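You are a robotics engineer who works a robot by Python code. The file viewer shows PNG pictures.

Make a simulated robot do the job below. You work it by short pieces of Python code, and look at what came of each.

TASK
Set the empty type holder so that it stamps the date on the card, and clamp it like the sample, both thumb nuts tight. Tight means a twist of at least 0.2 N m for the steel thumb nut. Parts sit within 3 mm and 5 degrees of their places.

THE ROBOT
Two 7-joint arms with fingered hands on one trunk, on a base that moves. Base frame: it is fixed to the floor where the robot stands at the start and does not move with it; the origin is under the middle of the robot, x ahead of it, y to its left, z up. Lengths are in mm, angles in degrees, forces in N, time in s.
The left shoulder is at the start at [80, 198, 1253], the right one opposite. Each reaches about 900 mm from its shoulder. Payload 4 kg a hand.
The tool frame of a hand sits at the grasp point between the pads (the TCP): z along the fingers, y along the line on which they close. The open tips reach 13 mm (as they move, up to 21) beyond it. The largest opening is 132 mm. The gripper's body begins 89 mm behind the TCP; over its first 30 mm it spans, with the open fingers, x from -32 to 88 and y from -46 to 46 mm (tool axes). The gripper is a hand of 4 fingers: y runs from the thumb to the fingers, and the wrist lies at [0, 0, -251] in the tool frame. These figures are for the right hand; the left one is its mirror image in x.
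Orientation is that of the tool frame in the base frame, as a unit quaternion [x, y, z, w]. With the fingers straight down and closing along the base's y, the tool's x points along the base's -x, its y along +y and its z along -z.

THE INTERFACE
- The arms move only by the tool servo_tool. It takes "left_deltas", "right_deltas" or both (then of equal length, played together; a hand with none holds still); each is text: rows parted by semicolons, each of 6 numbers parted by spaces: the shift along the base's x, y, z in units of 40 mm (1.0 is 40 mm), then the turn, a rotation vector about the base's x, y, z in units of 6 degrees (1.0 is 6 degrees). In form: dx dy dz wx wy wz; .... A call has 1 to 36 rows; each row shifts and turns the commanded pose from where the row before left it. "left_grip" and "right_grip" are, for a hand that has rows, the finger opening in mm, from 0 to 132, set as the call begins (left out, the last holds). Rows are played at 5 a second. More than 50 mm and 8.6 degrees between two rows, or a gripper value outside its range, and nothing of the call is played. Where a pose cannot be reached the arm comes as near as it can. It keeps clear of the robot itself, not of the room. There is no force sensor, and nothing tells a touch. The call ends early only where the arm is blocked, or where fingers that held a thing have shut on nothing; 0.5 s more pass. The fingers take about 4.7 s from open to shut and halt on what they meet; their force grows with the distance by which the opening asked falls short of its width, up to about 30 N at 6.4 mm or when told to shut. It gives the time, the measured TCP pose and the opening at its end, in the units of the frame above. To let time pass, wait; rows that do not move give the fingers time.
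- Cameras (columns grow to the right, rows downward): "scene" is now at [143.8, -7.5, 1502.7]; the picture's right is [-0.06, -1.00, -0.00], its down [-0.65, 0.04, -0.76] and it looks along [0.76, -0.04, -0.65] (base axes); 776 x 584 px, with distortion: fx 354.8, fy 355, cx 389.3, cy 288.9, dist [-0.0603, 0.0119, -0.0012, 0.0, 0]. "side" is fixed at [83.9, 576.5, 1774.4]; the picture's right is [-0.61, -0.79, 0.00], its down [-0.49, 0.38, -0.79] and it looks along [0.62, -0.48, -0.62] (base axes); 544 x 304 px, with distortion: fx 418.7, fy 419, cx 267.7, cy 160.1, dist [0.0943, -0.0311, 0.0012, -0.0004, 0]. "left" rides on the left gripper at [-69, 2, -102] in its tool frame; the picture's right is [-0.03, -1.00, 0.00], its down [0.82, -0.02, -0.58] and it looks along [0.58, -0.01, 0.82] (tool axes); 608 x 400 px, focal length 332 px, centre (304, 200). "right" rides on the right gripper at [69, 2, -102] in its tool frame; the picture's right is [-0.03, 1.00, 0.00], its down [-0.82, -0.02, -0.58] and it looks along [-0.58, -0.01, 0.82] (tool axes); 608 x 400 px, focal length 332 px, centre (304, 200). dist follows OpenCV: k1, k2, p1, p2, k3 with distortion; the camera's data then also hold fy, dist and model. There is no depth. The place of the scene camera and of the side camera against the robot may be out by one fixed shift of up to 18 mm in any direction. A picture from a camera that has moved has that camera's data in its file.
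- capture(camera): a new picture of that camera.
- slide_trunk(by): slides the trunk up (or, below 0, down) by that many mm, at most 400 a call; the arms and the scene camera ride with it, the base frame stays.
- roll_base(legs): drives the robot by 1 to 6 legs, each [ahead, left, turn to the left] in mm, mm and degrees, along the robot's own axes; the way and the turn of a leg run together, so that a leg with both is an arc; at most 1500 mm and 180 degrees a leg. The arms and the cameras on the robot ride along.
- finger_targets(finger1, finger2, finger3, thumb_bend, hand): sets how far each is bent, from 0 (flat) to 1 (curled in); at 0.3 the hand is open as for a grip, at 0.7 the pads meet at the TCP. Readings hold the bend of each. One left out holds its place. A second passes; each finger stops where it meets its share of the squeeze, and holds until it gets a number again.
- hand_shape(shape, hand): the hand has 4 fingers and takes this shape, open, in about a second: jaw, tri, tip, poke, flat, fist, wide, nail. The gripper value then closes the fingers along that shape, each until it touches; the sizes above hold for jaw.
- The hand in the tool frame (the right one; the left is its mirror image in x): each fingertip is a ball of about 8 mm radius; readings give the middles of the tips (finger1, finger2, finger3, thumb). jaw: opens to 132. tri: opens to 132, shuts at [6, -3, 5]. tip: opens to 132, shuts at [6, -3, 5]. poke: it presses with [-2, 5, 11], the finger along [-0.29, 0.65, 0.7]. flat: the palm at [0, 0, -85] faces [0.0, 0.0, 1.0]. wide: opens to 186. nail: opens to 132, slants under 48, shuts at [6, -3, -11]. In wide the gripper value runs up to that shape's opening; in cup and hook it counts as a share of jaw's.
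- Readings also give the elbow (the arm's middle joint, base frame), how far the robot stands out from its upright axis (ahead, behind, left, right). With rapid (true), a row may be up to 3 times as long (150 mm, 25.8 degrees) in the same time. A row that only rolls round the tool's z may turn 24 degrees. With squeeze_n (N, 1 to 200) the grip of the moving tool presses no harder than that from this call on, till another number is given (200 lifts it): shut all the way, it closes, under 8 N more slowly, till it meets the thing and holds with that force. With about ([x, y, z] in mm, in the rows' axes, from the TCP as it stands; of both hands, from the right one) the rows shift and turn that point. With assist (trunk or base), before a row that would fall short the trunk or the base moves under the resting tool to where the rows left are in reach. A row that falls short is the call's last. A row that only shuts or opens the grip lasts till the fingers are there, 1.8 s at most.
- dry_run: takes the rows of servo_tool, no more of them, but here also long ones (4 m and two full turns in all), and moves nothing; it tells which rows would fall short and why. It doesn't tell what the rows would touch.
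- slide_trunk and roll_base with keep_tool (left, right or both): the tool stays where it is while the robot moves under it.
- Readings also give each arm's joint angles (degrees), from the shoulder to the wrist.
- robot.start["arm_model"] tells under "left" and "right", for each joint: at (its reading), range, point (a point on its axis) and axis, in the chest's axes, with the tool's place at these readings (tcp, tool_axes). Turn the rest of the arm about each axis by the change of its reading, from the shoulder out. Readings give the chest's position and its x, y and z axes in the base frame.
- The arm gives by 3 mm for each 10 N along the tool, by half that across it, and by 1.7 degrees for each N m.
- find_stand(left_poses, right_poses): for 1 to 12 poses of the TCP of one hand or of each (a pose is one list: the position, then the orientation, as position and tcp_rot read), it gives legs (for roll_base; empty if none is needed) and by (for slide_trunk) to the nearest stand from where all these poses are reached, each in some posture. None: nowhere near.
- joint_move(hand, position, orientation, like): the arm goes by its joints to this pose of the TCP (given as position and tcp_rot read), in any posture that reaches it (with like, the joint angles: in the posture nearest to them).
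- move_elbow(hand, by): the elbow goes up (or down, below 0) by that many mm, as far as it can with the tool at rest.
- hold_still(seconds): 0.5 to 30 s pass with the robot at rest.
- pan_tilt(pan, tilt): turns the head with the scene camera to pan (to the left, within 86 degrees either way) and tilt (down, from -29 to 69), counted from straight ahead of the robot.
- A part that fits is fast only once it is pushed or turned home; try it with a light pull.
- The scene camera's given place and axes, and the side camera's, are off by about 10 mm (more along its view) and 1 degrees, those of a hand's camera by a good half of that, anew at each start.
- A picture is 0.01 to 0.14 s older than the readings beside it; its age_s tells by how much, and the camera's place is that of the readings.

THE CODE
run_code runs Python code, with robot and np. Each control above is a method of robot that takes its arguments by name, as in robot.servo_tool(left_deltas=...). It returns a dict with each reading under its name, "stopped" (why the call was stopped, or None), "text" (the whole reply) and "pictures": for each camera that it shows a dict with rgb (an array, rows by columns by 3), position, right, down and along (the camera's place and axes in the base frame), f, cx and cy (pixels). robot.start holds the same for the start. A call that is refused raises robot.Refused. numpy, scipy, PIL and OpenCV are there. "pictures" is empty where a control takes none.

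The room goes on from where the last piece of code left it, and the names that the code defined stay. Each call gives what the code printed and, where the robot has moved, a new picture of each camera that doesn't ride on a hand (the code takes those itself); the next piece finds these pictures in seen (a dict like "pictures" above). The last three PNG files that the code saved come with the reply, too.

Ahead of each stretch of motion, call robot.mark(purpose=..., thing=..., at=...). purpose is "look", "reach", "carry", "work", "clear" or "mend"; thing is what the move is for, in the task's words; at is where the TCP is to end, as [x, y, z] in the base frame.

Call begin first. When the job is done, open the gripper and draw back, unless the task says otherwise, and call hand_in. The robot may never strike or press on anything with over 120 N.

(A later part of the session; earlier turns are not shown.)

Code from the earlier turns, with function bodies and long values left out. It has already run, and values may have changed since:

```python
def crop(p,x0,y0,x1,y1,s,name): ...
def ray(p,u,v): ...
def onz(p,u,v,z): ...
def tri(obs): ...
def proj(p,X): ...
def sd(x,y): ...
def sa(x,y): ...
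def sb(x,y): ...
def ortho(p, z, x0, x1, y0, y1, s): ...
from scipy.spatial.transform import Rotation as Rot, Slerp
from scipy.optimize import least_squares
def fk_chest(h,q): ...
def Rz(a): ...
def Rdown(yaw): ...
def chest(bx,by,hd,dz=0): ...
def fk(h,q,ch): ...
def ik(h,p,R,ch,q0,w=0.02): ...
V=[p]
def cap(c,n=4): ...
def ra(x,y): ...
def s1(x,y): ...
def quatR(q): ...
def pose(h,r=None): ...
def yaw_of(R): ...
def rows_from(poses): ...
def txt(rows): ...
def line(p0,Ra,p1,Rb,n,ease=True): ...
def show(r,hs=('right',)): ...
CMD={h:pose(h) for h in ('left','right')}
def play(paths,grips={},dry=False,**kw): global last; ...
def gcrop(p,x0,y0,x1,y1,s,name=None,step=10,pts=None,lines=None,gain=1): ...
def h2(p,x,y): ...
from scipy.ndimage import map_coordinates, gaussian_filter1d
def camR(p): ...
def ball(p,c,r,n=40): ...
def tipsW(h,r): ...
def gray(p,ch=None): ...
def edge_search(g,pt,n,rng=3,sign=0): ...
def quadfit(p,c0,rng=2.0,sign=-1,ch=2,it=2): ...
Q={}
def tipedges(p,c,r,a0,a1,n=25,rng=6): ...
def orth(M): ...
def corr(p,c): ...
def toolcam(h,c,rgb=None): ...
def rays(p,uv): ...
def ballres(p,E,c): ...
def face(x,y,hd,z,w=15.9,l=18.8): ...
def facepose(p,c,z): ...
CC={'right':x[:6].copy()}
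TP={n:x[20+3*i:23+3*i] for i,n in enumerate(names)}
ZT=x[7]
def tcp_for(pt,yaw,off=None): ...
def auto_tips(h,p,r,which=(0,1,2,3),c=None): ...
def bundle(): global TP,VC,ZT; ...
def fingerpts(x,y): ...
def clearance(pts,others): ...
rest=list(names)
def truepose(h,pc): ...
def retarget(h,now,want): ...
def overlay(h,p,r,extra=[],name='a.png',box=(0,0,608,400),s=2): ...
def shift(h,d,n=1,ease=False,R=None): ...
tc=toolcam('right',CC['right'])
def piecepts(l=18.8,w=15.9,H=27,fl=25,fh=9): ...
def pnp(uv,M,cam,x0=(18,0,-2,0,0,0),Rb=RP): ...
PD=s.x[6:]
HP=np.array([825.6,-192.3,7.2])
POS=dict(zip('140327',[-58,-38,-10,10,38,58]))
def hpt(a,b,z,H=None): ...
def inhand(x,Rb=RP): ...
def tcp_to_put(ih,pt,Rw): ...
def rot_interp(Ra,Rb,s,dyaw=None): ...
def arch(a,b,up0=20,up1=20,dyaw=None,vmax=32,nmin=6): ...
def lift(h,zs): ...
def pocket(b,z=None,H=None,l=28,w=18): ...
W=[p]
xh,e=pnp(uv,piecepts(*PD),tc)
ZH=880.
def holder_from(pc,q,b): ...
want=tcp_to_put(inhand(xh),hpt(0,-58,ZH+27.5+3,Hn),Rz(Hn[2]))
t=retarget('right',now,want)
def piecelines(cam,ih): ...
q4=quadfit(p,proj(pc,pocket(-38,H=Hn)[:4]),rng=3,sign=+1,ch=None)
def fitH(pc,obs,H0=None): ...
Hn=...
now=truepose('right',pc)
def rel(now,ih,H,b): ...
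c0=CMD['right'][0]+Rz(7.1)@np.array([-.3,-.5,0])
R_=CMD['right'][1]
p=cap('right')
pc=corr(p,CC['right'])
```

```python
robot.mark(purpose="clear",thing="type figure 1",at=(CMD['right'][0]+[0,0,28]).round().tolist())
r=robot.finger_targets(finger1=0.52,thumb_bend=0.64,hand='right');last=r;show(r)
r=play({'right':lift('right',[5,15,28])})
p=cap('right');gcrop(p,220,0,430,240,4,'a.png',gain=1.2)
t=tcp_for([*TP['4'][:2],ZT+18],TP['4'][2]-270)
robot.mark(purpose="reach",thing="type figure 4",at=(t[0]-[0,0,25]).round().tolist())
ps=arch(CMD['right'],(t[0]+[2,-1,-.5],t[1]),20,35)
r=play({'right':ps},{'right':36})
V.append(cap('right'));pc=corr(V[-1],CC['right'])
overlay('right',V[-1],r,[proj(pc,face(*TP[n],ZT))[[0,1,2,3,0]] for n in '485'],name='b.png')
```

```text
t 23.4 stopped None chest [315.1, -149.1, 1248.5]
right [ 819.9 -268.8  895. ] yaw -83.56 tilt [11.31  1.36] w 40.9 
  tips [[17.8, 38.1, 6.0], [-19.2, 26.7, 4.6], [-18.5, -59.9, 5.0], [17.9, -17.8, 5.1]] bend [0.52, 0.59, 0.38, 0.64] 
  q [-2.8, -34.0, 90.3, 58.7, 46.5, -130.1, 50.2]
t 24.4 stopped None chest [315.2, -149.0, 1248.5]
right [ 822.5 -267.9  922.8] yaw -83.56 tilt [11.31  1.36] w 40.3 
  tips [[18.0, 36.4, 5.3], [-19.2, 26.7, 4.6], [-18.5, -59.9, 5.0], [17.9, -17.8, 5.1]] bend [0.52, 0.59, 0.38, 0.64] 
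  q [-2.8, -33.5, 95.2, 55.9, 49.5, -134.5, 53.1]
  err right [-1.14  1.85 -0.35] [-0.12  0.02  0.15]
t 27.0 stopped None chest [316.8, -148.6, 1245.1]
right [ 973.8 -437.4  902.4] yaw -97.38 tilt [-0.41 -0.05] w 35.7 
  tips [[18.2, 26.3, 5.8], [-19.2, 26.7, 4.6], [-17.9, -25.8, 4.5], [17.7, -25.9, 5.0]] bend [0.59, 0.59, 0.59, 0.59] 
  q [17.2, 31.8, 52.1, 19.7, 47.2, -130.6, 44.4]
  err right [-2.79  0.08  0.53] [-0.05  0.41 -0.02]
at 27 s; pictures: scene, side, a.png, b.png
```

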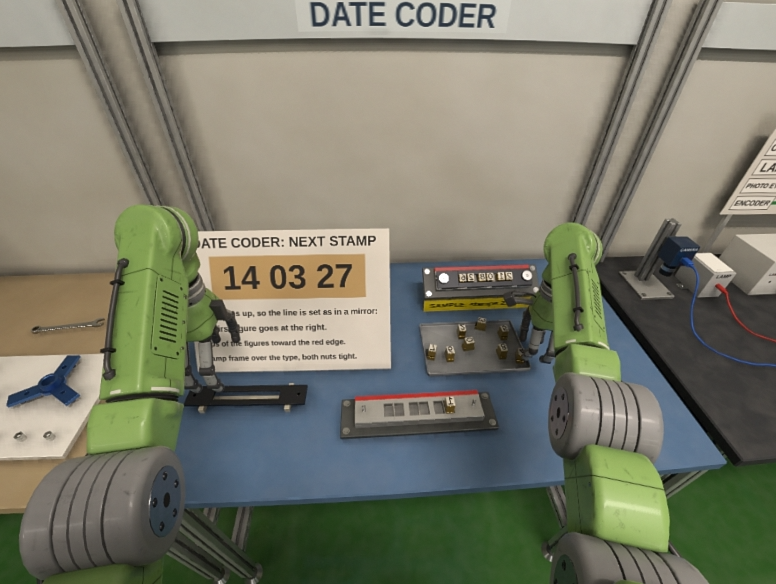

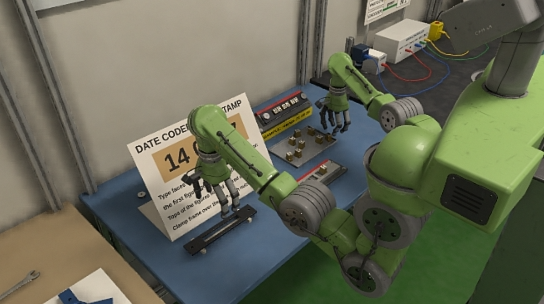

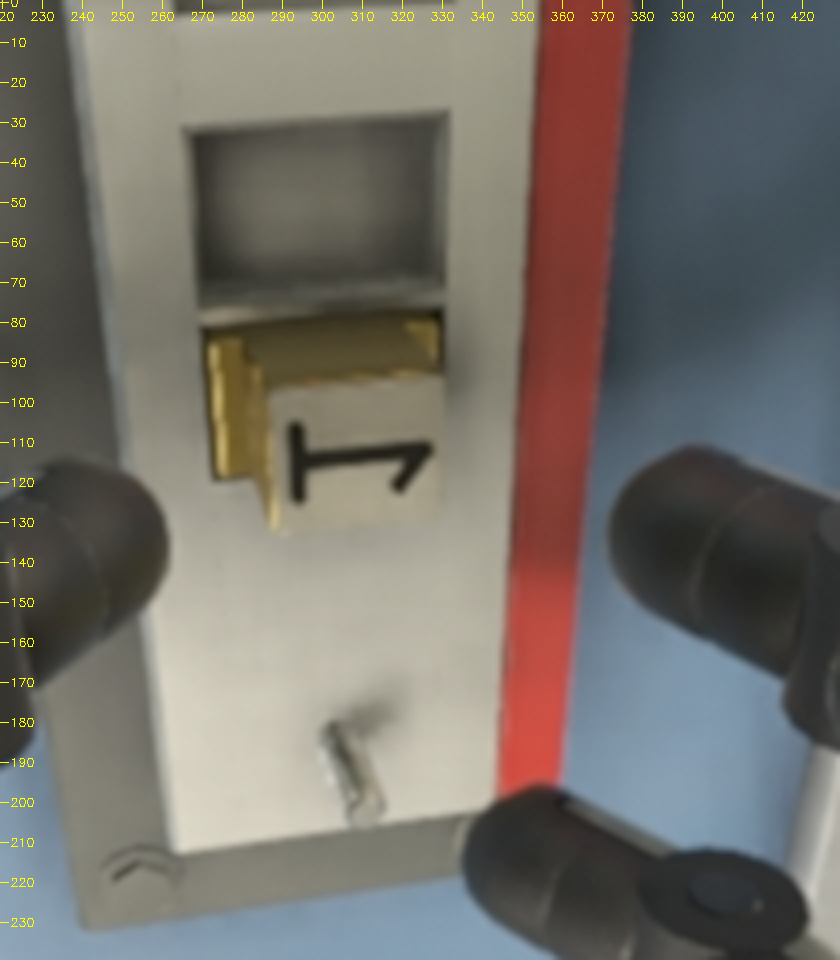

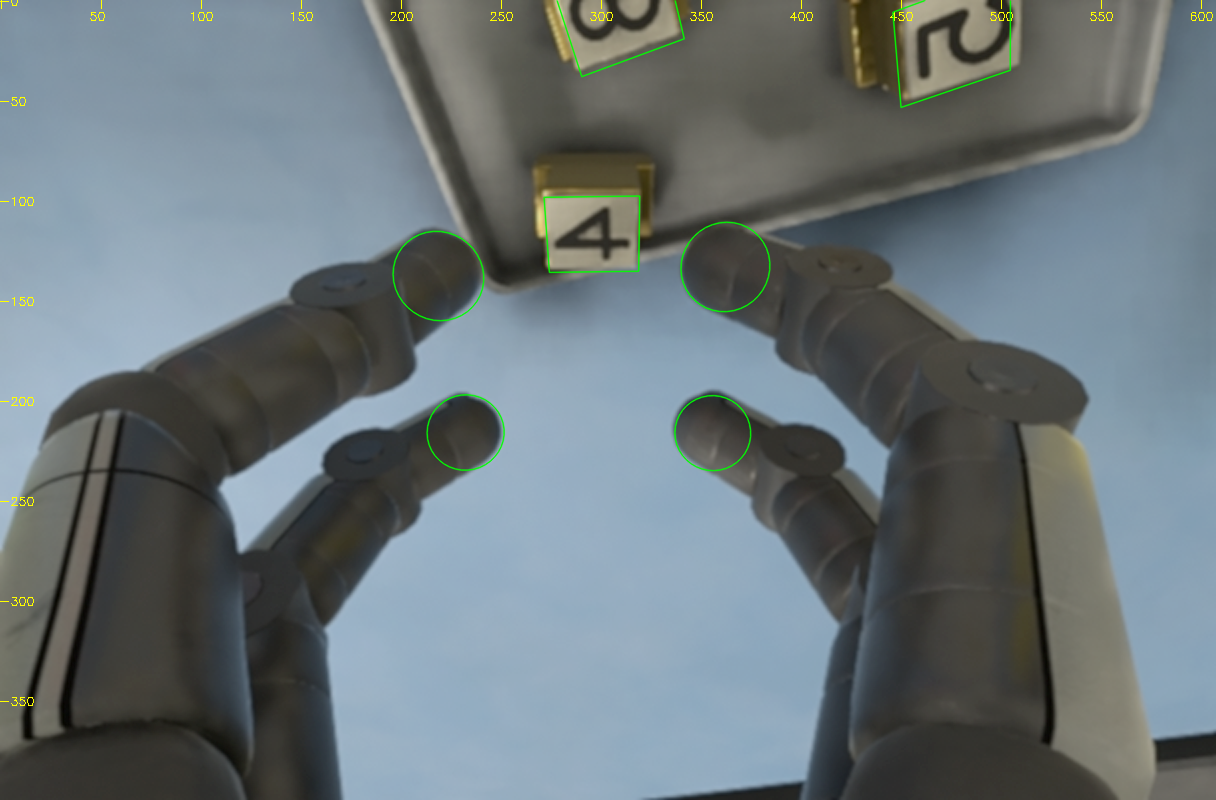

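```python
def locate(n,p,name='a.png'):
    pc=corr(p,CC['right'])
    g=gray(p,2);best=None
    q0=proj(pc,face(*TP[n],ZT))
    # coarse shift search on the bright face
    for du in range(-8,9):
        for dv in range(-8,9):
            q=q0+[du,dv];cen=q.mean(0);E=np.concatenate([np.linspace(q[i],q[(i+1)%4],12)[1:-1] for i in range(4)])
            a=cen+(E-cen)*.92;b=cen+(E-cen)*1.08
            sc=(map_coordinates(g,a.T[::-1],order=1)-map_coordinates(g,b.T[::-1],order=1)).mean()
            if best is None or sc>best[0]:best=(sc,q)
    q=quadfit(p,best[1],rng=2)
    fp,l,w=facepose(pc,q,ZT);print(n,'seen',fp,l,w,'was',TP[n])
    gcrop(p,230,50,370,170,7,name,lines=[np.r_[q,q[:1]]])
    return fp,q,truepose('right',pc)
fp,q,now=locate('4',V[-1]);Q[len(V)-1,'4']=q
assert np.abs(fp-TP['4']).max()<3
want=tcp_for([*fp[:2],ZT-7],fp[2]-270)
t=retarget('right',now,want)
r=play({'right':line(*CMD['right'],*t,4)})
r=play({'right':[CMD['right']]},{'right':13},squeeze_n=12)
p=cap('right');overlay('right',p,r,box=(220,70,370,190),s=7,name='b.png')
```

```text
4 seen [ 976.76 -418.05  170.78] 18.50969931450908 15.108921163872086 was [ 976.89 -418.63  172.64]
t 28.1 stopped None chest [316.8, -148.6, 1245.1]
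right [ 975.  -436.6  878.4] yaw -98.92 tilt [ 0.32 -0.03] w 35.7 
  tips [[18.2, 26.3, 5.8], [-19.2, 26.7, 4.6], [-17.9, -25.8, 4.5], [17.7, -25.9, 5.0]] bend [0.59, 0.59, 0.59, 0.59] 
  q [17.3, 30.5, 49.2, 21.7, 44.4, -125.8, 42.9]
  err right [-2.67  0.24  1.07] [-0.03  0.15  0.3 ]
t 29.4 stopped None chest [316.7, -148.5, 1245.1]
right [ 974.9 -436.6  878.6] yaw -98.92 tilt [ 0.32 -0.03] w 16.9 
  tips [[18.5, 14.3, 4.6], [-17.4, 6.4, 1.7], [-18.2, -6.3, 1.3], [18.0, -15.0, 4.6]] bend [0.67, 0.72, 0.72, 0.64] 
  q [17.3, 30.5, 49.3, 21.7, 44.5, -125.9, 42.9]
  err right [-2.77  0.24  1.27] [-0.03  0.15  0.3 ]
at 29 s; pictures: scene, side, a.png, b.png
```

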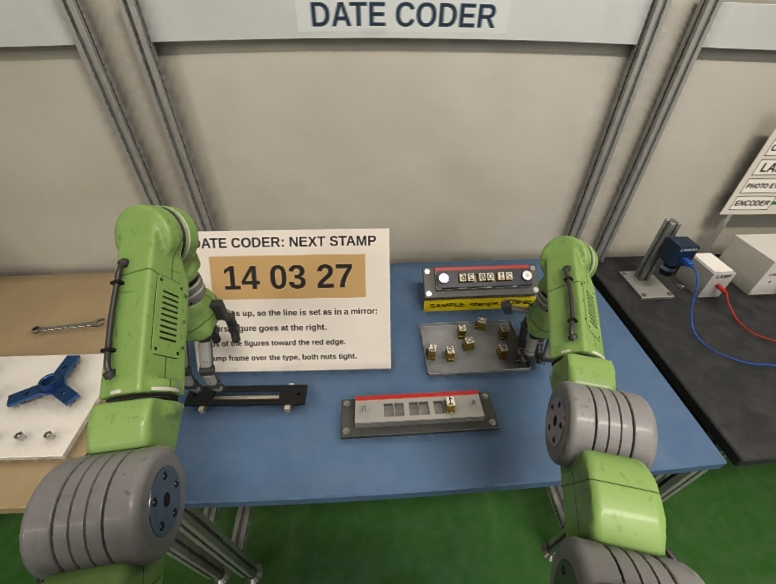

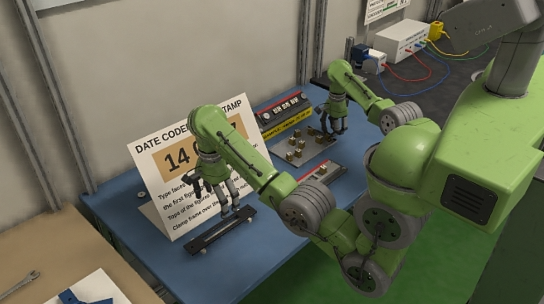

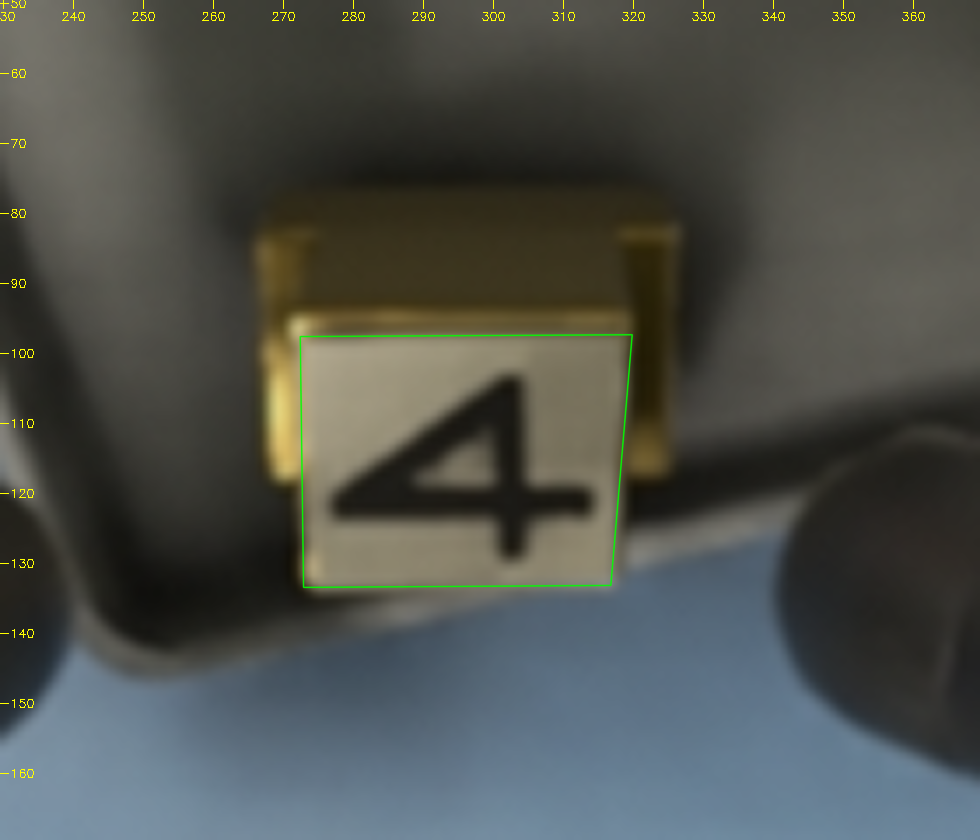

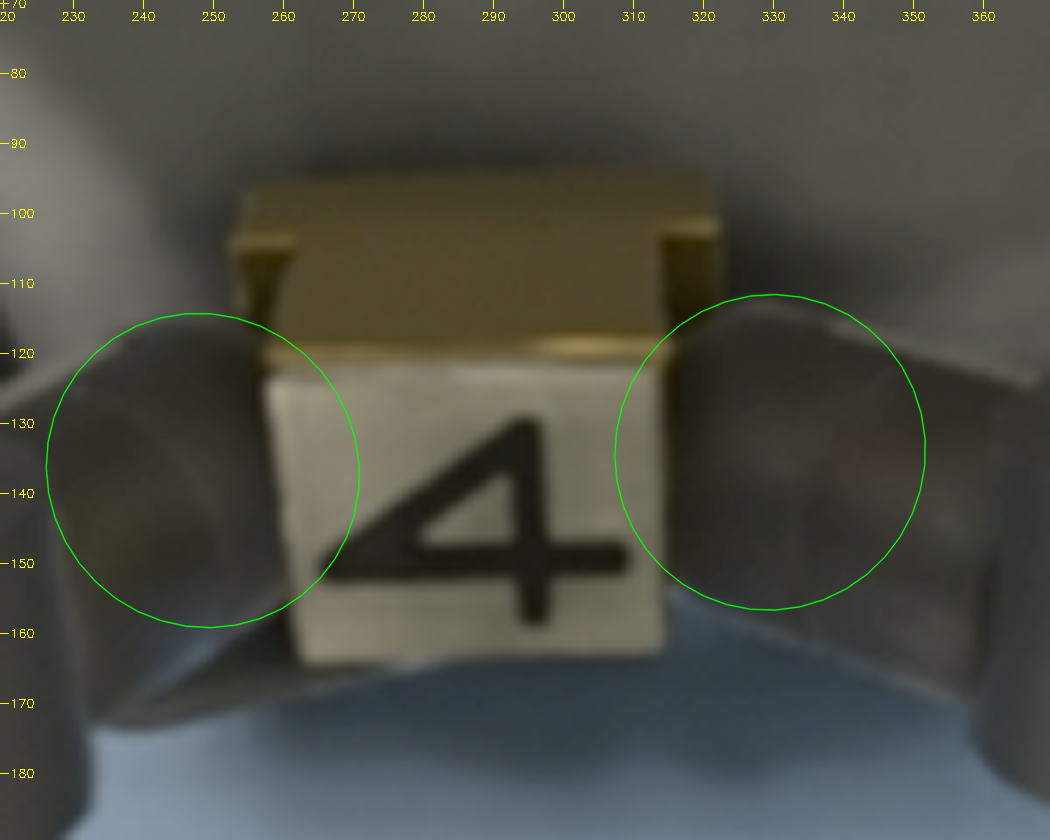

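```python
uv=np.array([(315,120.3),(314.3,162.8),(262.5,164.5),(257.3,122),(256,95.5),(321,93.5),(252.5,104),(322.5,101.7)])
xh,e=pnp(uv,piecepts(*PD),tc);print(xh,e)
BIAS=np.array([2.6,-0.7,-0.6])
HP=np.array([825.4,-191.2,7.1])
t=tcp_to_put(inhand(xh),hpt(0,POS['4'],ZH+27.5+22),Rz(HP[2]+180));t=(t[0]+BIAS,t[1]);print(yaw_of(t[1]))
ps=lift('right',[6,18,33]);ps+=arch(ps[-1],t,40,12);print(len(ps))
robot.mark(purpose="carry",thing="type figure 4 to the second pocket",at=(t[0]-[0,0,31]).round().tolist())
d=play({'right':ps},dry=True)
assert 'every row is in reach' in d['text']
r=play({'right':ps})
p=cap('right');pc=corr(p,CC['right'])
overlay('right',p,r,[proj(pc,pocket(b)) for b in POS.values()])
gcrop(p,220,20,380,210,6,'b.png',gain=1.2,lines=piecelines(tc,inhand(xh)))
```

```text
[18.61 -0.71 -2.4   0.07  0.31 -0.74] 0.3530408031988498
96.36478465643741
30
every row is in reach
right fingertips at the last pose, as now bent (base frame): [[815.0, -229.0, 923.0], [819.0, -193.0, 926.0], [831.0, -191.0, 926.0], [844.0, -226.0, 923.0]]
t 35.8 stopped None chest [316.9, -147.2, 1247.8]
right [ 826.9 -208.8  926.5] yaw 96.32 tilt [-0.43  0.38] w 16.2 
  tips [[18.5, 14.3, 4.6], [-17.4, 6.4, 1.7], [-18.2, -6.3, 1.3], [18.0, -15.0, 4.6]] bend [0.67, 0.72, 0.72, 0.65] 
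  q [-9.9, -10.0, 82.6, 45.8, 75.8, -165.1, -94.0]
  err right [-3.02  2.38 -0.1 ] [ 0.08  0.32 -0.04]
at 36 s; pictures: scene, side, a.png, b.png
```

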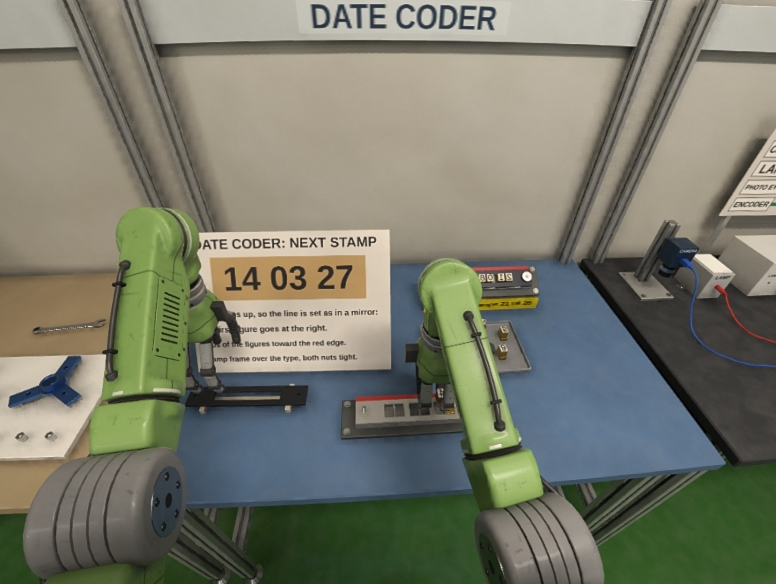

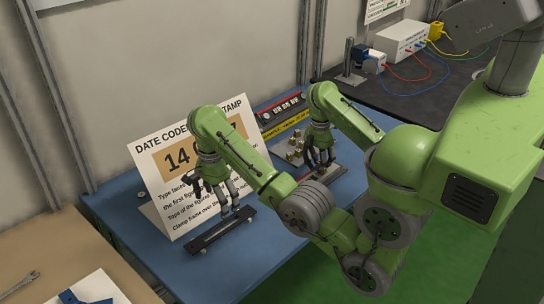

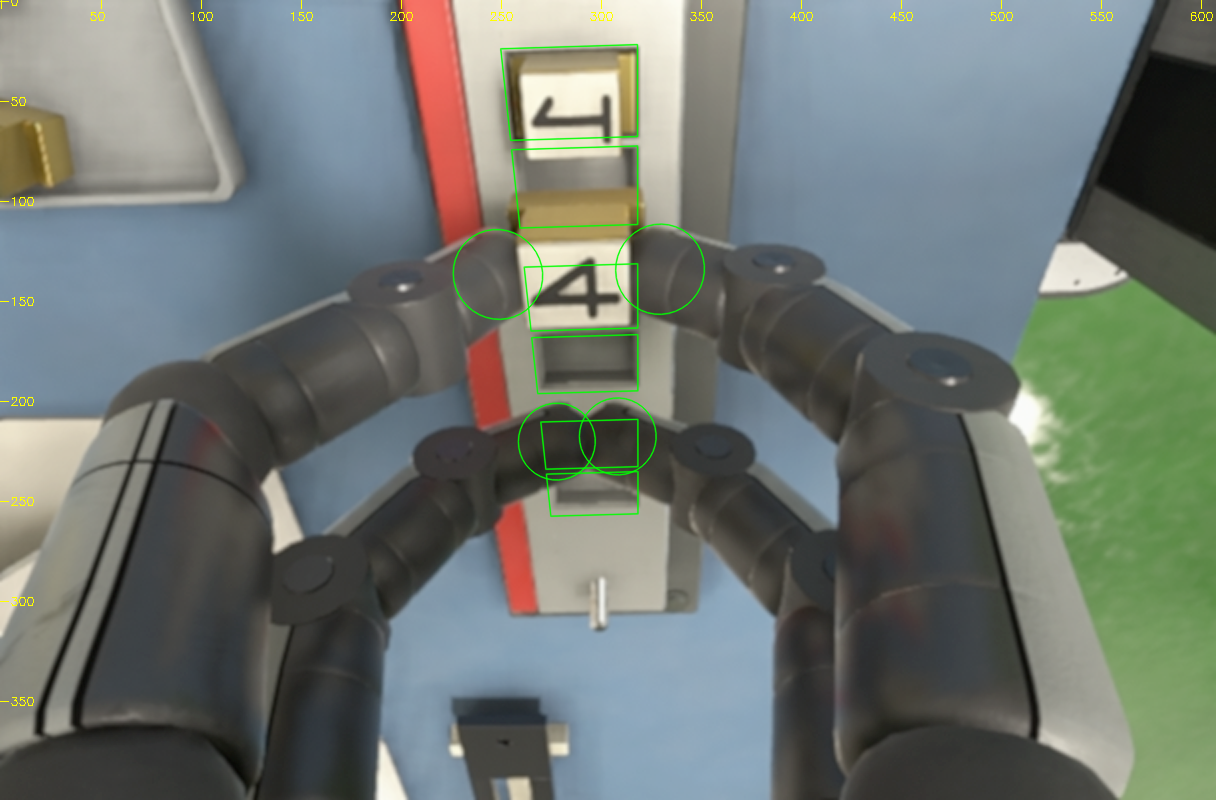

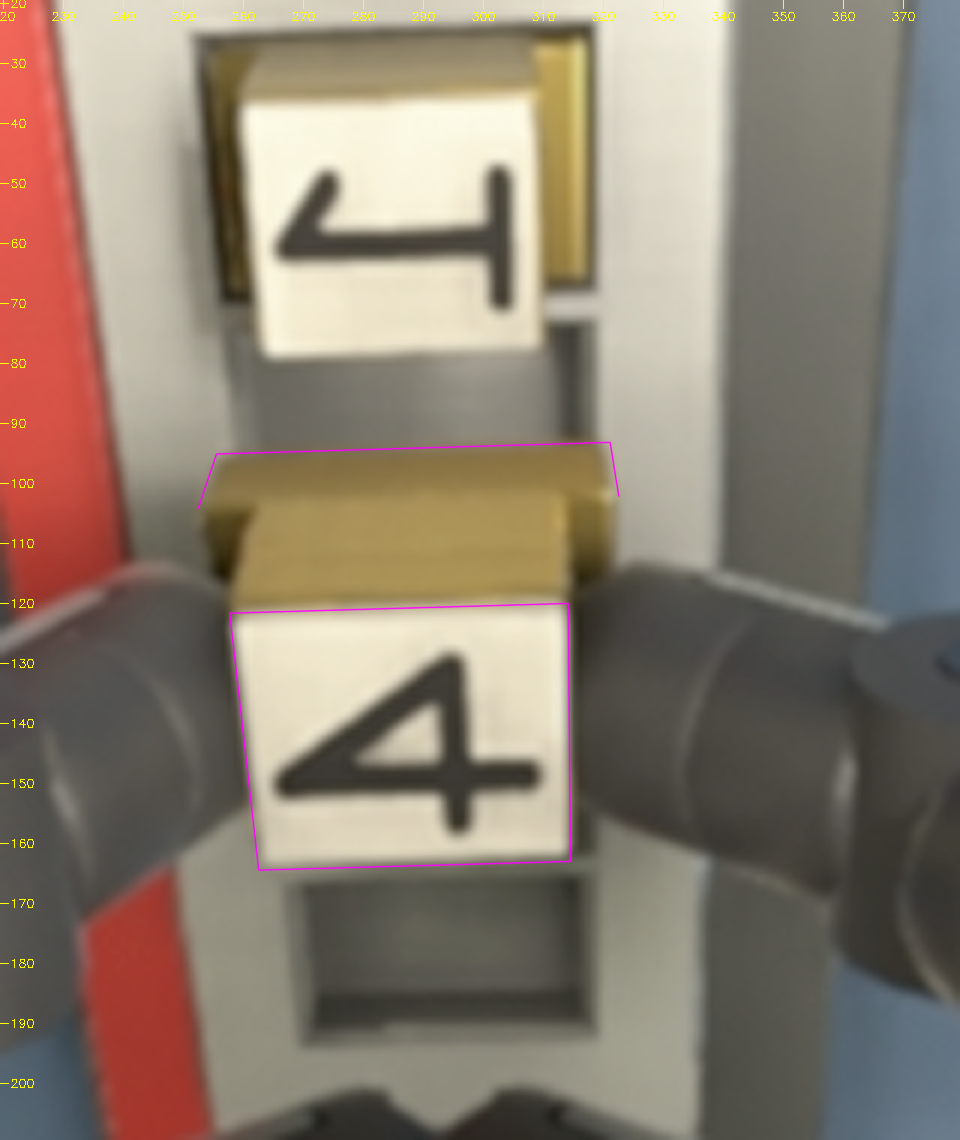

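```python
def fitHz(pc,obs):
    f=lambda H:np.concatenate([proj(pc,hpt(a,b,H[3],H))[0]-u for (a,b),u in obs]+[[(H[2]-7.1)/0.5,(H[3]-ZH)/2]])
    s=least_squares(f,np.r_[HP,ZH]);print('H',s.x,'rms',np.sqrt(np.mean(s.fun**2)));return s.x
obs=[((14,-67),(251.7,25)),((-14,-67),(318.7,23.7)),((14,-49),(256.3,70)),((-14,-49),(319,67.8)),((-14,-47),(318.8,72.8)),((14,19),(269.3,193.8)),((-14,19),(318.8,192.3))]
fitHz(pc,obs);Hn=fitH(pc,obs)
now=truepose('right',pc);xh[0]+=0.2;xh[1]-=0.1
RF=np.array([[0,-1,0],[-1,0,0],[0,0,-1.]])
rel(now,inhand(xh,RF),Hn,-38)
want=tcp_to_put(inhand(xh,RF),hpt(0,-38,ZH+27.5+3,Hn),Rz(Hn[2]))
r=play({'right':line(*CMD['right'],*retarget('right',now,want),4)})
p=cap('right');pc=corr(p,CC['right'])
gcrop(p,220,10,380,230,5,'b.png',gain=1.2,lines=piecelines(tc,inhand(xh)))
```

```text
H [ 825.   -190.38    7.06  876.84] rms 0.5034379328273346
H [ 825.01 -191.17    7.06] rms 1.1399731842518963
bottom rel [-0.61  1.46 20.62] rot [-0.06  0.13  0.07]
t 37.1 stopped None chest [316.8, -147.2, 1247.8]
right [ 827.4 -210.4  910.8] yaw 96.32 tilt [0.06 0.41] w 16.2 
  tips [[18.5, 14.3, 4.6], [-17.4, 6.4, 1.7], [-18.2, -6.3, 1.3], [18.0, -15.0, 4.6]] bend [0.67, 0.72, 0.72, 0.65] 
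  q [-9.8, -9.8, 77.0, 50.9, 73.4, -162.7, -96.5]
  err right [-3.27  2.18  1.8 ] [ 0.03 -0.04  0.03]
at 37 s; pictures: scene, side, b.png
```

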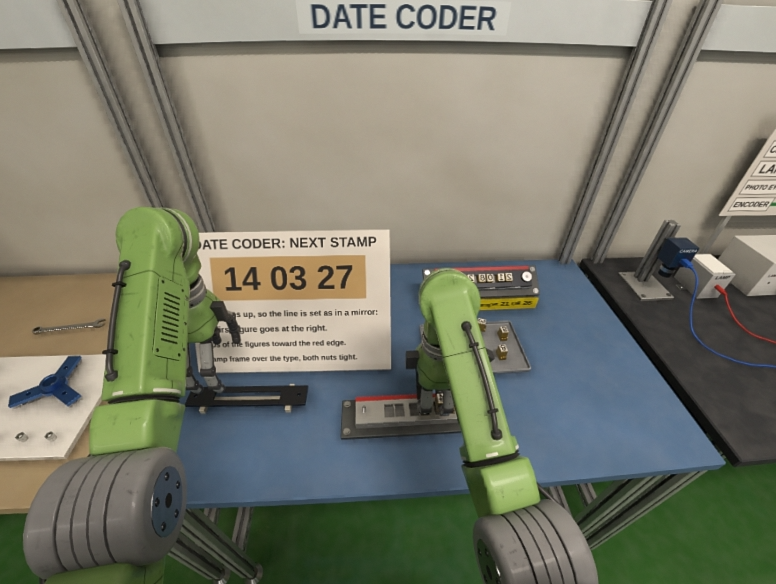

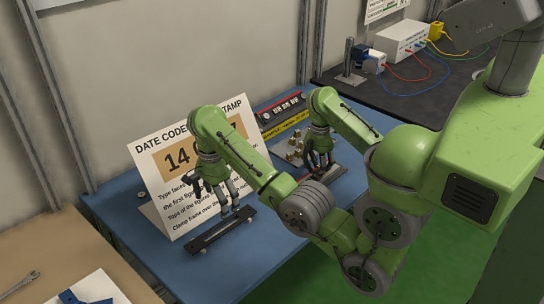

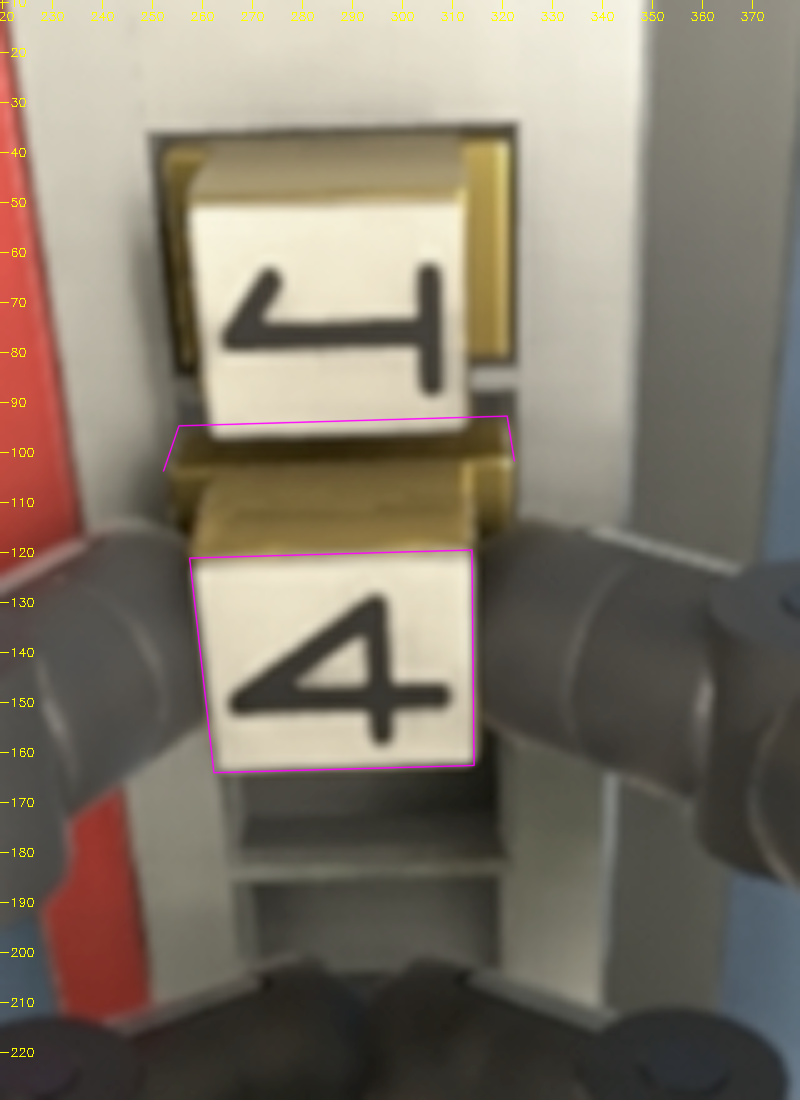

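```python
obs=[((14,-67),(248.5,36)),((-14,-67),(323.2,34)),((14,-49),(254,85)),((-14,-49),(322.7,82.8)),((-14,-47),(322.6,87.7))]
far=[((14,1),(265.5,185.7)),((-14,1),(321.3,184.3))]
Hz=fitHz(pc,obs+far);Hn=fitH(pc,obs);now=truepose('right',pc)
def rel(now,ih,H,b):
    c=now[0]+now[1]@(ih[0]+ih[1]@[0,0,-27.5]);Rw=now[1]@ih[1]
    d=Rz(-H[2])@(c-hpt(0,b,ZH if len(H)<4 else H[3],H))
    print('bottom rel',d,'rot',np.degrees(Rot.from_matrix(Rz(-H[2])@Rw).as_rotvec()));return d
d1=rel(now,inhand(xh,RF),Hn,-38);d2=rel(now,inhand(xh,RF),Hz,-38)
d=(d1+d2)/2
def insert(d,depth=9.0):
    c0=CMD['right'][0]-Rz(7.1)@np.array([d[0],d[1],0]);R_=CMD['right'][1];T=d[2]+depth
    return play({'right':[(c0-[0,0,T*s],R_) for s in (.08,.3,.56,.82,1)]})
assert np.abs(d[:2]).max()<1.5
r=insert(d)
p=cap('right');pc=corr(p,CC['right'])
gcrop(p,220,10,380,230,5,'b.png',gain=1.2,lines=piecelines(tc,inhand(xh)))
```

```text
H [ 825.15 -190.03    6.97  877.87] rms 0.4717257418257635
H [ 825.02 -190.45    7.08] rms 0.21369542837549083
bottom rel [ 0.07 -0.37  4.37] rot [-0.03 -0.3  -0.02]
bottom rel [-0.05 -0.77  6.5 ] rot [-0.03 -0.3   0.09]
t 38.4 stopped None chest [317.0, -148.6, 1251.3]
right [ 828.3 -209.5  895.1] yaw 96.32 tilt [-0.02  0.32] w 16.2 
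  tips [[18.5, 14.3, 4.6], [-17.4, 6.4, 1.7], [-18.2, -6.3, 1.3], [18.0, -15.0, 4.6]] bend [0.67, 0.72, 0.72, 0.65] 
  q [-9.8, -11.3, 77.0, 49.4, 64.8, -153.1, -105.0]
  err right [-2.29  2.51  0.53] [-0.06  0.03  0.03]
at 38 s; pictures: scene, side, b.png
```

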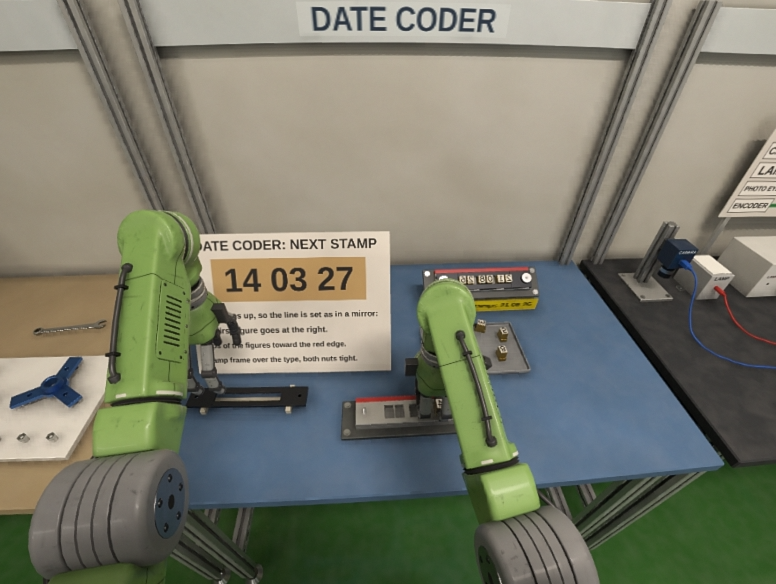

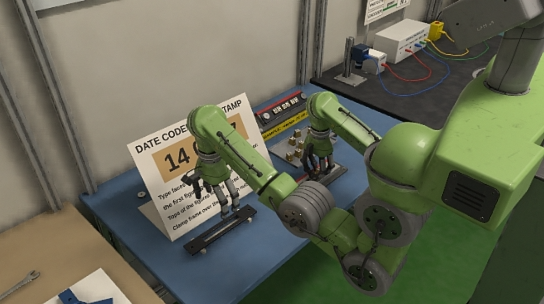

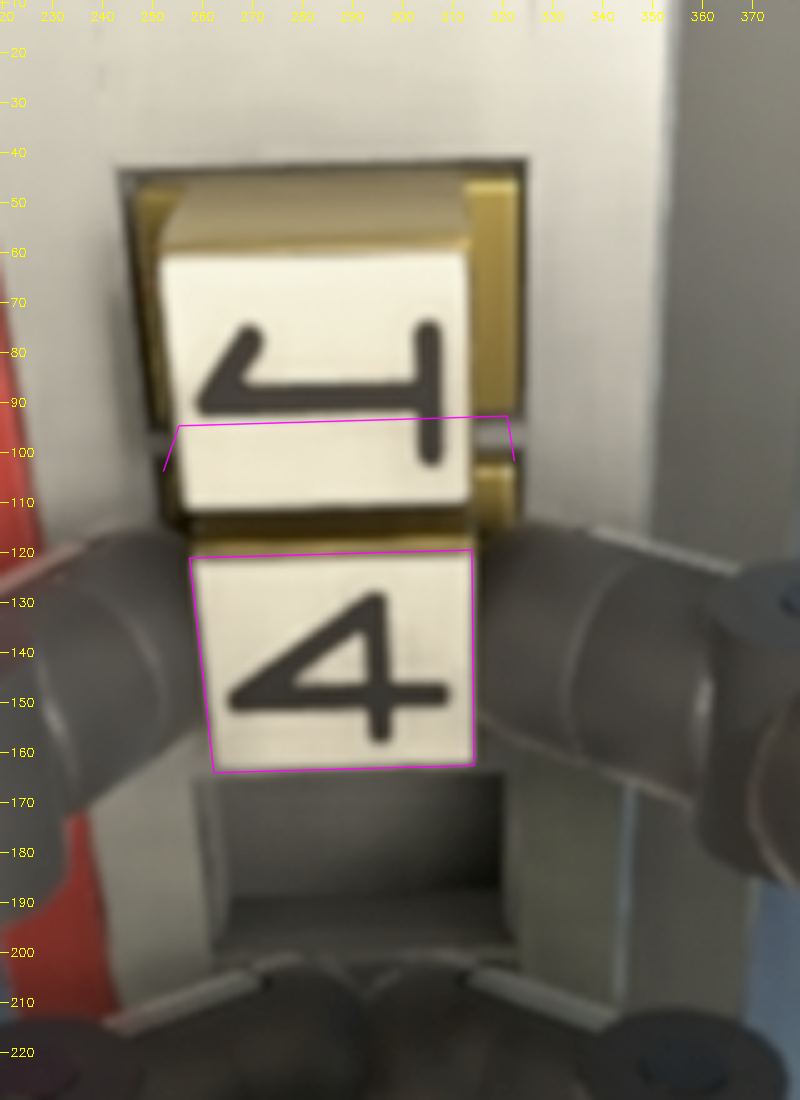

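```python
def release_and_go(prev,n,flip=0,grip=34,fingers=False):
    global last,r
    robot.mark(purpose="clear",thing="type figure "+prev,at=(CMD['right'][0]+[0,0,24]).round().tolist())
    if fingers: r=robot.finger_targets(finger1=0.59,thumb_bend=0.59,hand='right');last=r
    else: r=play({'right':[CMD['right']]},{'right':grip})
    r=play({'right':lift('right',[8,24])},{'right':grip})
    p=cap('right');gcrop(p,200,0,400,260,4,'c.png',gain=1.2)
    t=tcp_for([*TP[n][:2],ZT+18],TP[n][2]-90+flip)
    robot.mark(purpose="reach",thing="type figure "+n,at=(t[0]-[0,0,25]).round().tolist())
    ps=arch(CMD['right'],(t[0]+BIAS,t[1]),20,35)
    r=play({'right':ps})
    V.append(cap('right'));pc=corr(V[-1],CC['right'])
    overlay('right',V[-1],r,[proj(pc,face(*TP[k],ZT))[[0,1,2,3,0]] for k in rest],name='b.png')
rest=list('0327685');BIAS=np.array([2.6,-1.2,-0.6]);ZH=879.;HP=np.array([825.2,-190.8,7.05])
release_and_go('4','0')
fp,q,now=locate('0',V[-1])
```

```text
t 39.9 stopped None chest [317.1, -148.8, 1251.3]
right [ 828.3 -209.7  895.1] yaw 96.32 tilt [-0.02  0.32] w 33.8 
  tips [[18.5, 25.2, 5.1], [-18.4, 24.3, 4.9], [-18.0, -24.1, 4.1], [17.6, -25.5, 5.2]] bend [0.6, 0.6, 0.6, 0.6] 
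  q [-9.8, -11.3, 77.0, 49.5, 64.8, -153.2, -105.0]
  err right [-2.29  2.31  0.53] [-0.06  0.03  0.03]
t 40.7 stopped None chest [316.8, -148.7, 1251.3]
right [ 827.9 -210.5  919.2] yaw 96.32 tilt [0.06 0.41] w 33.8 
  tips [[18.5, 25.2, 5.1], [-18.3, 25.3, 5.2], [-18.6, -25.0, 4.1], [17.6, -25.5, 5.2]] bend [0.6, 0.6, 0.6, 0.6] 
  q [-9.9, -11.6, 83.2, 44.7, 67.9, -156.7, -101.8]
  err right [-2.69  1.51  0.63] [ 0.03 -0.04  0.03]
t 43.5 stopped None chest [316.8, -148.5, 1245.1]
right [1021.6 -302.1  902.4] yaw 15.29 tilt [-0.02  0.11] w 34.1 
  tips [[18.5, 25.2, 5.1], [-18.3, 25.3, 5.2], [-18.6, -25.0, 4.1], [17.6, -25.5, 5.2]] bend [0.6, 0.6, 0.6, 0.6] 
  q [3.8, 47.8, 34.2, 16.8, 42.2, -122.1, -60.2]
  err right [-1.54  0.43  0.63] [0.11 0.02 0.14]
0 seen [1003.21 -304.78  105.35] 18.621284891511575 16.49148756709493 was [1003.17 -306.04  105.15]
at 44 s; pictures: scene, side, c.png, b.png, a.png
```

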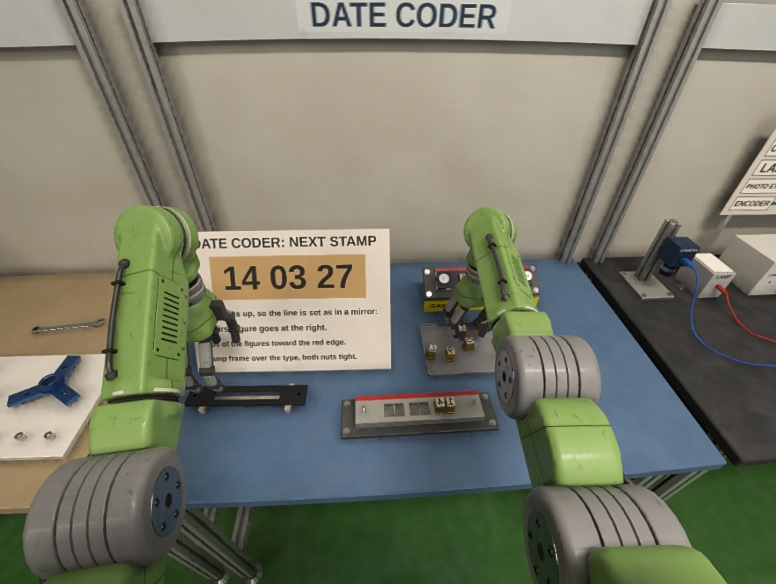

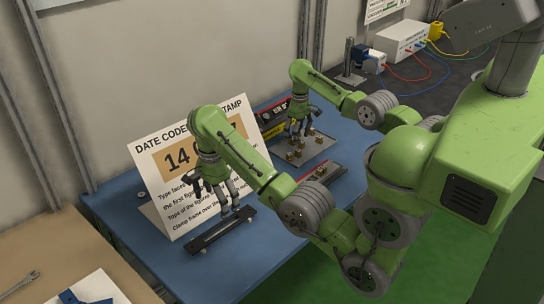

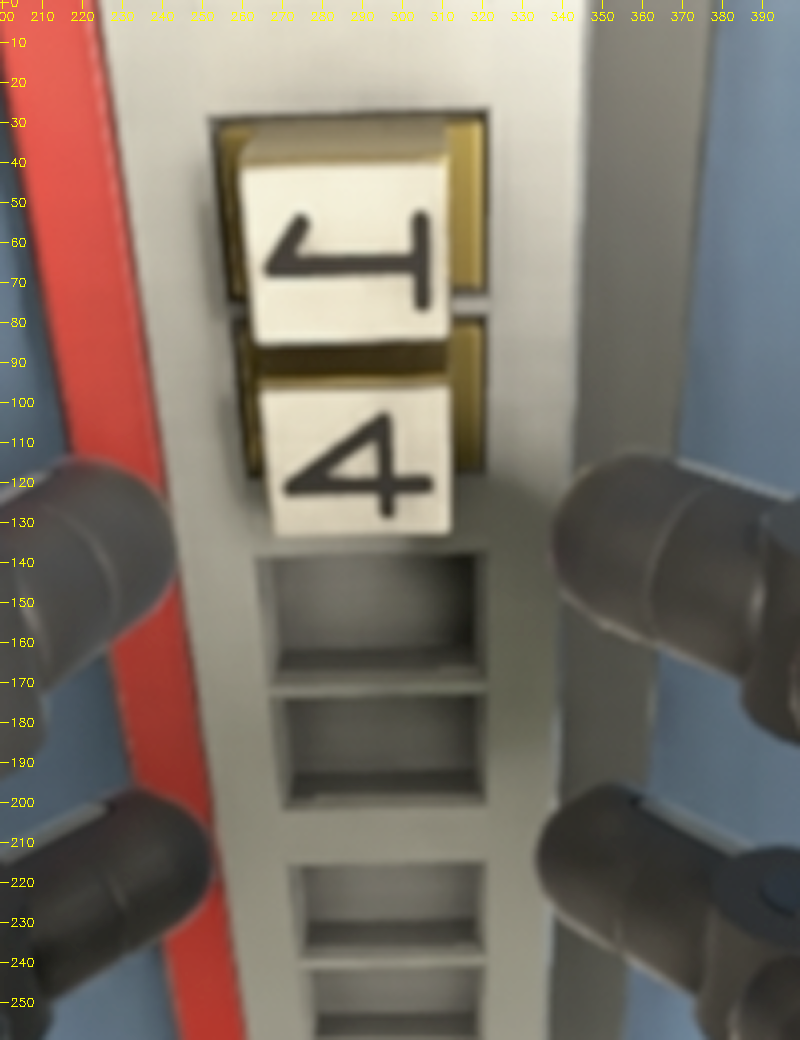

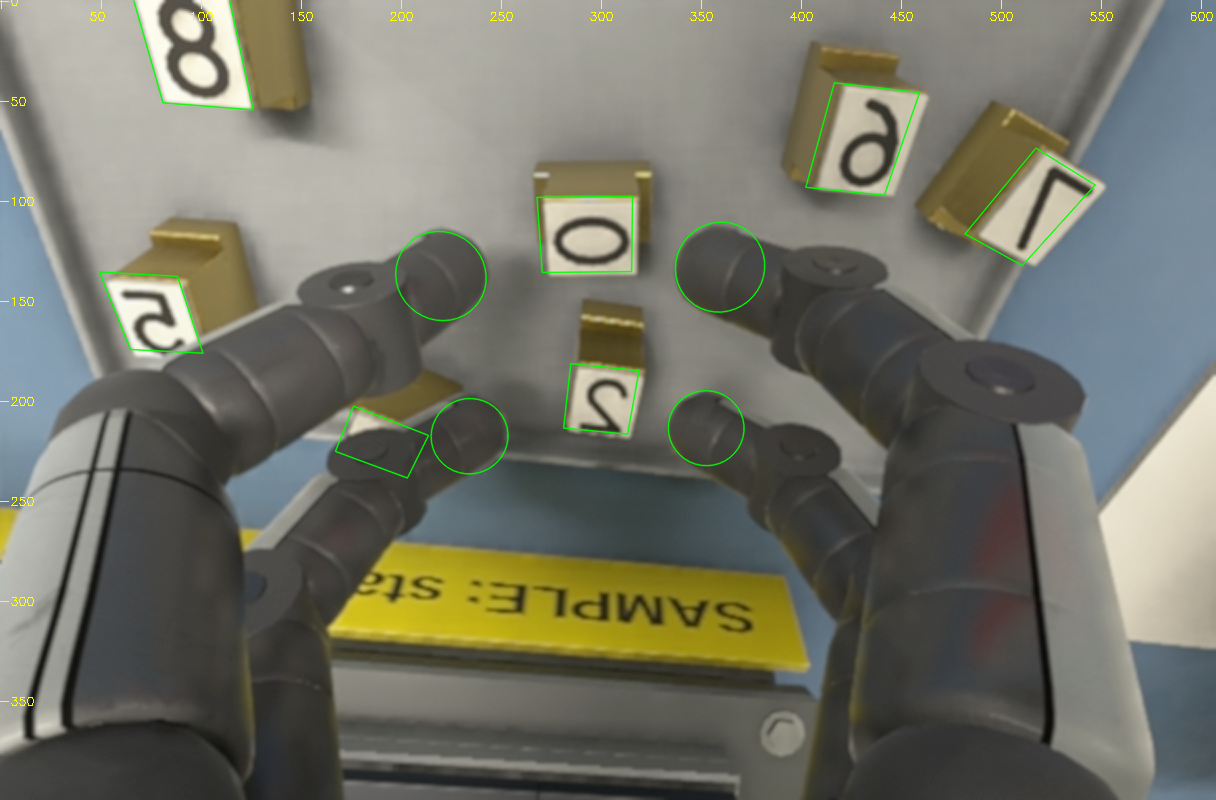

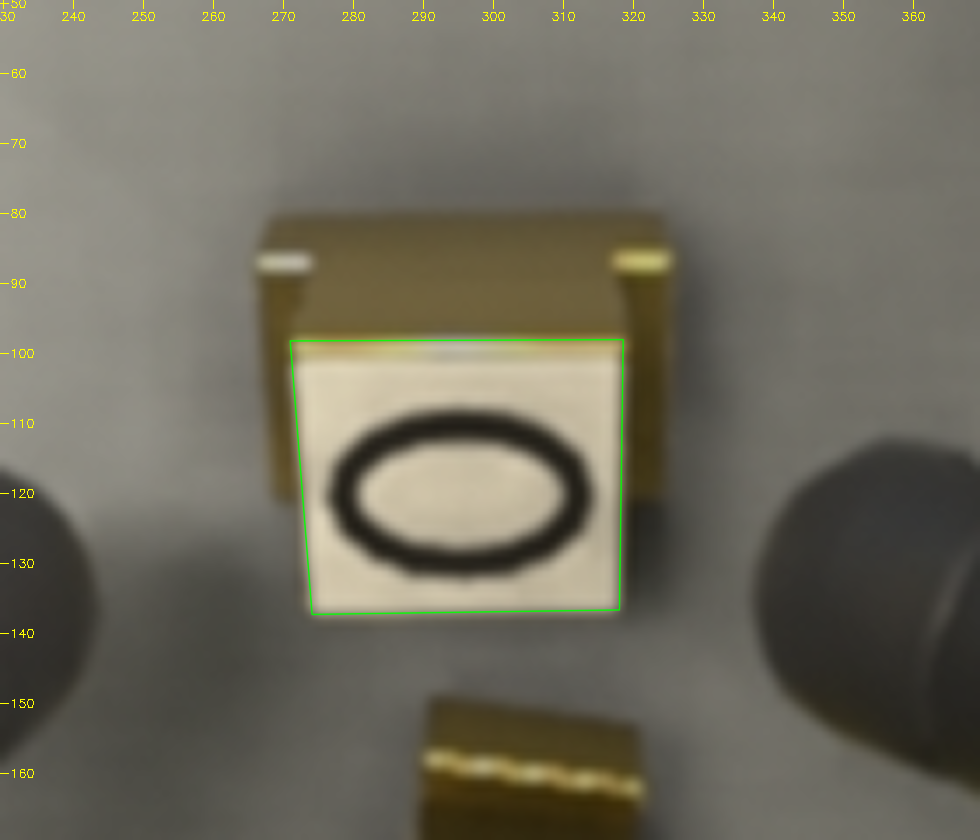

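```python
Q[len(V)-1,'0']=q
want=tcp_for([*fp[:2],ZT-7],fp[2]-90)
r=play({'right':line(*CMD['right'],*retarget('right',now,want),4)})
r=robot.finger_targets(finger1=0.675,thumb_bend=0.65,hand='right');last=r;show(r)
p=cap('right');overlay('right',p,r,piecelines(tc,inhand(xh)),box=(220,70,370,190),s=7,name='b.png')
```

```text
t 45.0 stopped None chest [316.8, -148.5, 1245.2]
right [1020.2 -300.4  876.9] yaw 14.93 tilt [-0.11 -0.01] w 34.1 
  tips [[18.5, 25.2, 5.1], [-18.3, 25.3, 5.2], [-18.6, -25.0, 4.1], [17.6, -25.5, 5.2]] bend [0.6, 0.6, 0.6, 0.6] 
  q [3.5, 47.1, 31.3, 17.9, 40.1, -118.5, -61.6]
  err right [-2.65  0.43 -0.32] [ 0.04  0.19 -0.08]
t 46.3 stopped None chest [316.9, -148.4, 1245.2]
right [1019.7 -300.3  877. ] yaw 14.93 tilt [0. 0.] w 17.2 
  tips [[18.5, 15.2, 5.8], [-18.3, 25.3, 5.2], [-18.6, -25.0, 4.1], [17.9, -17.4, 6.4]] bend [0.65, 0.6, 0.6, 0.65] 
  q [3.5, 46.8, 31.7, 18.0, 40.2, -118.7, -61.4]
at 46 s; pictures: scene, side, b.png
```

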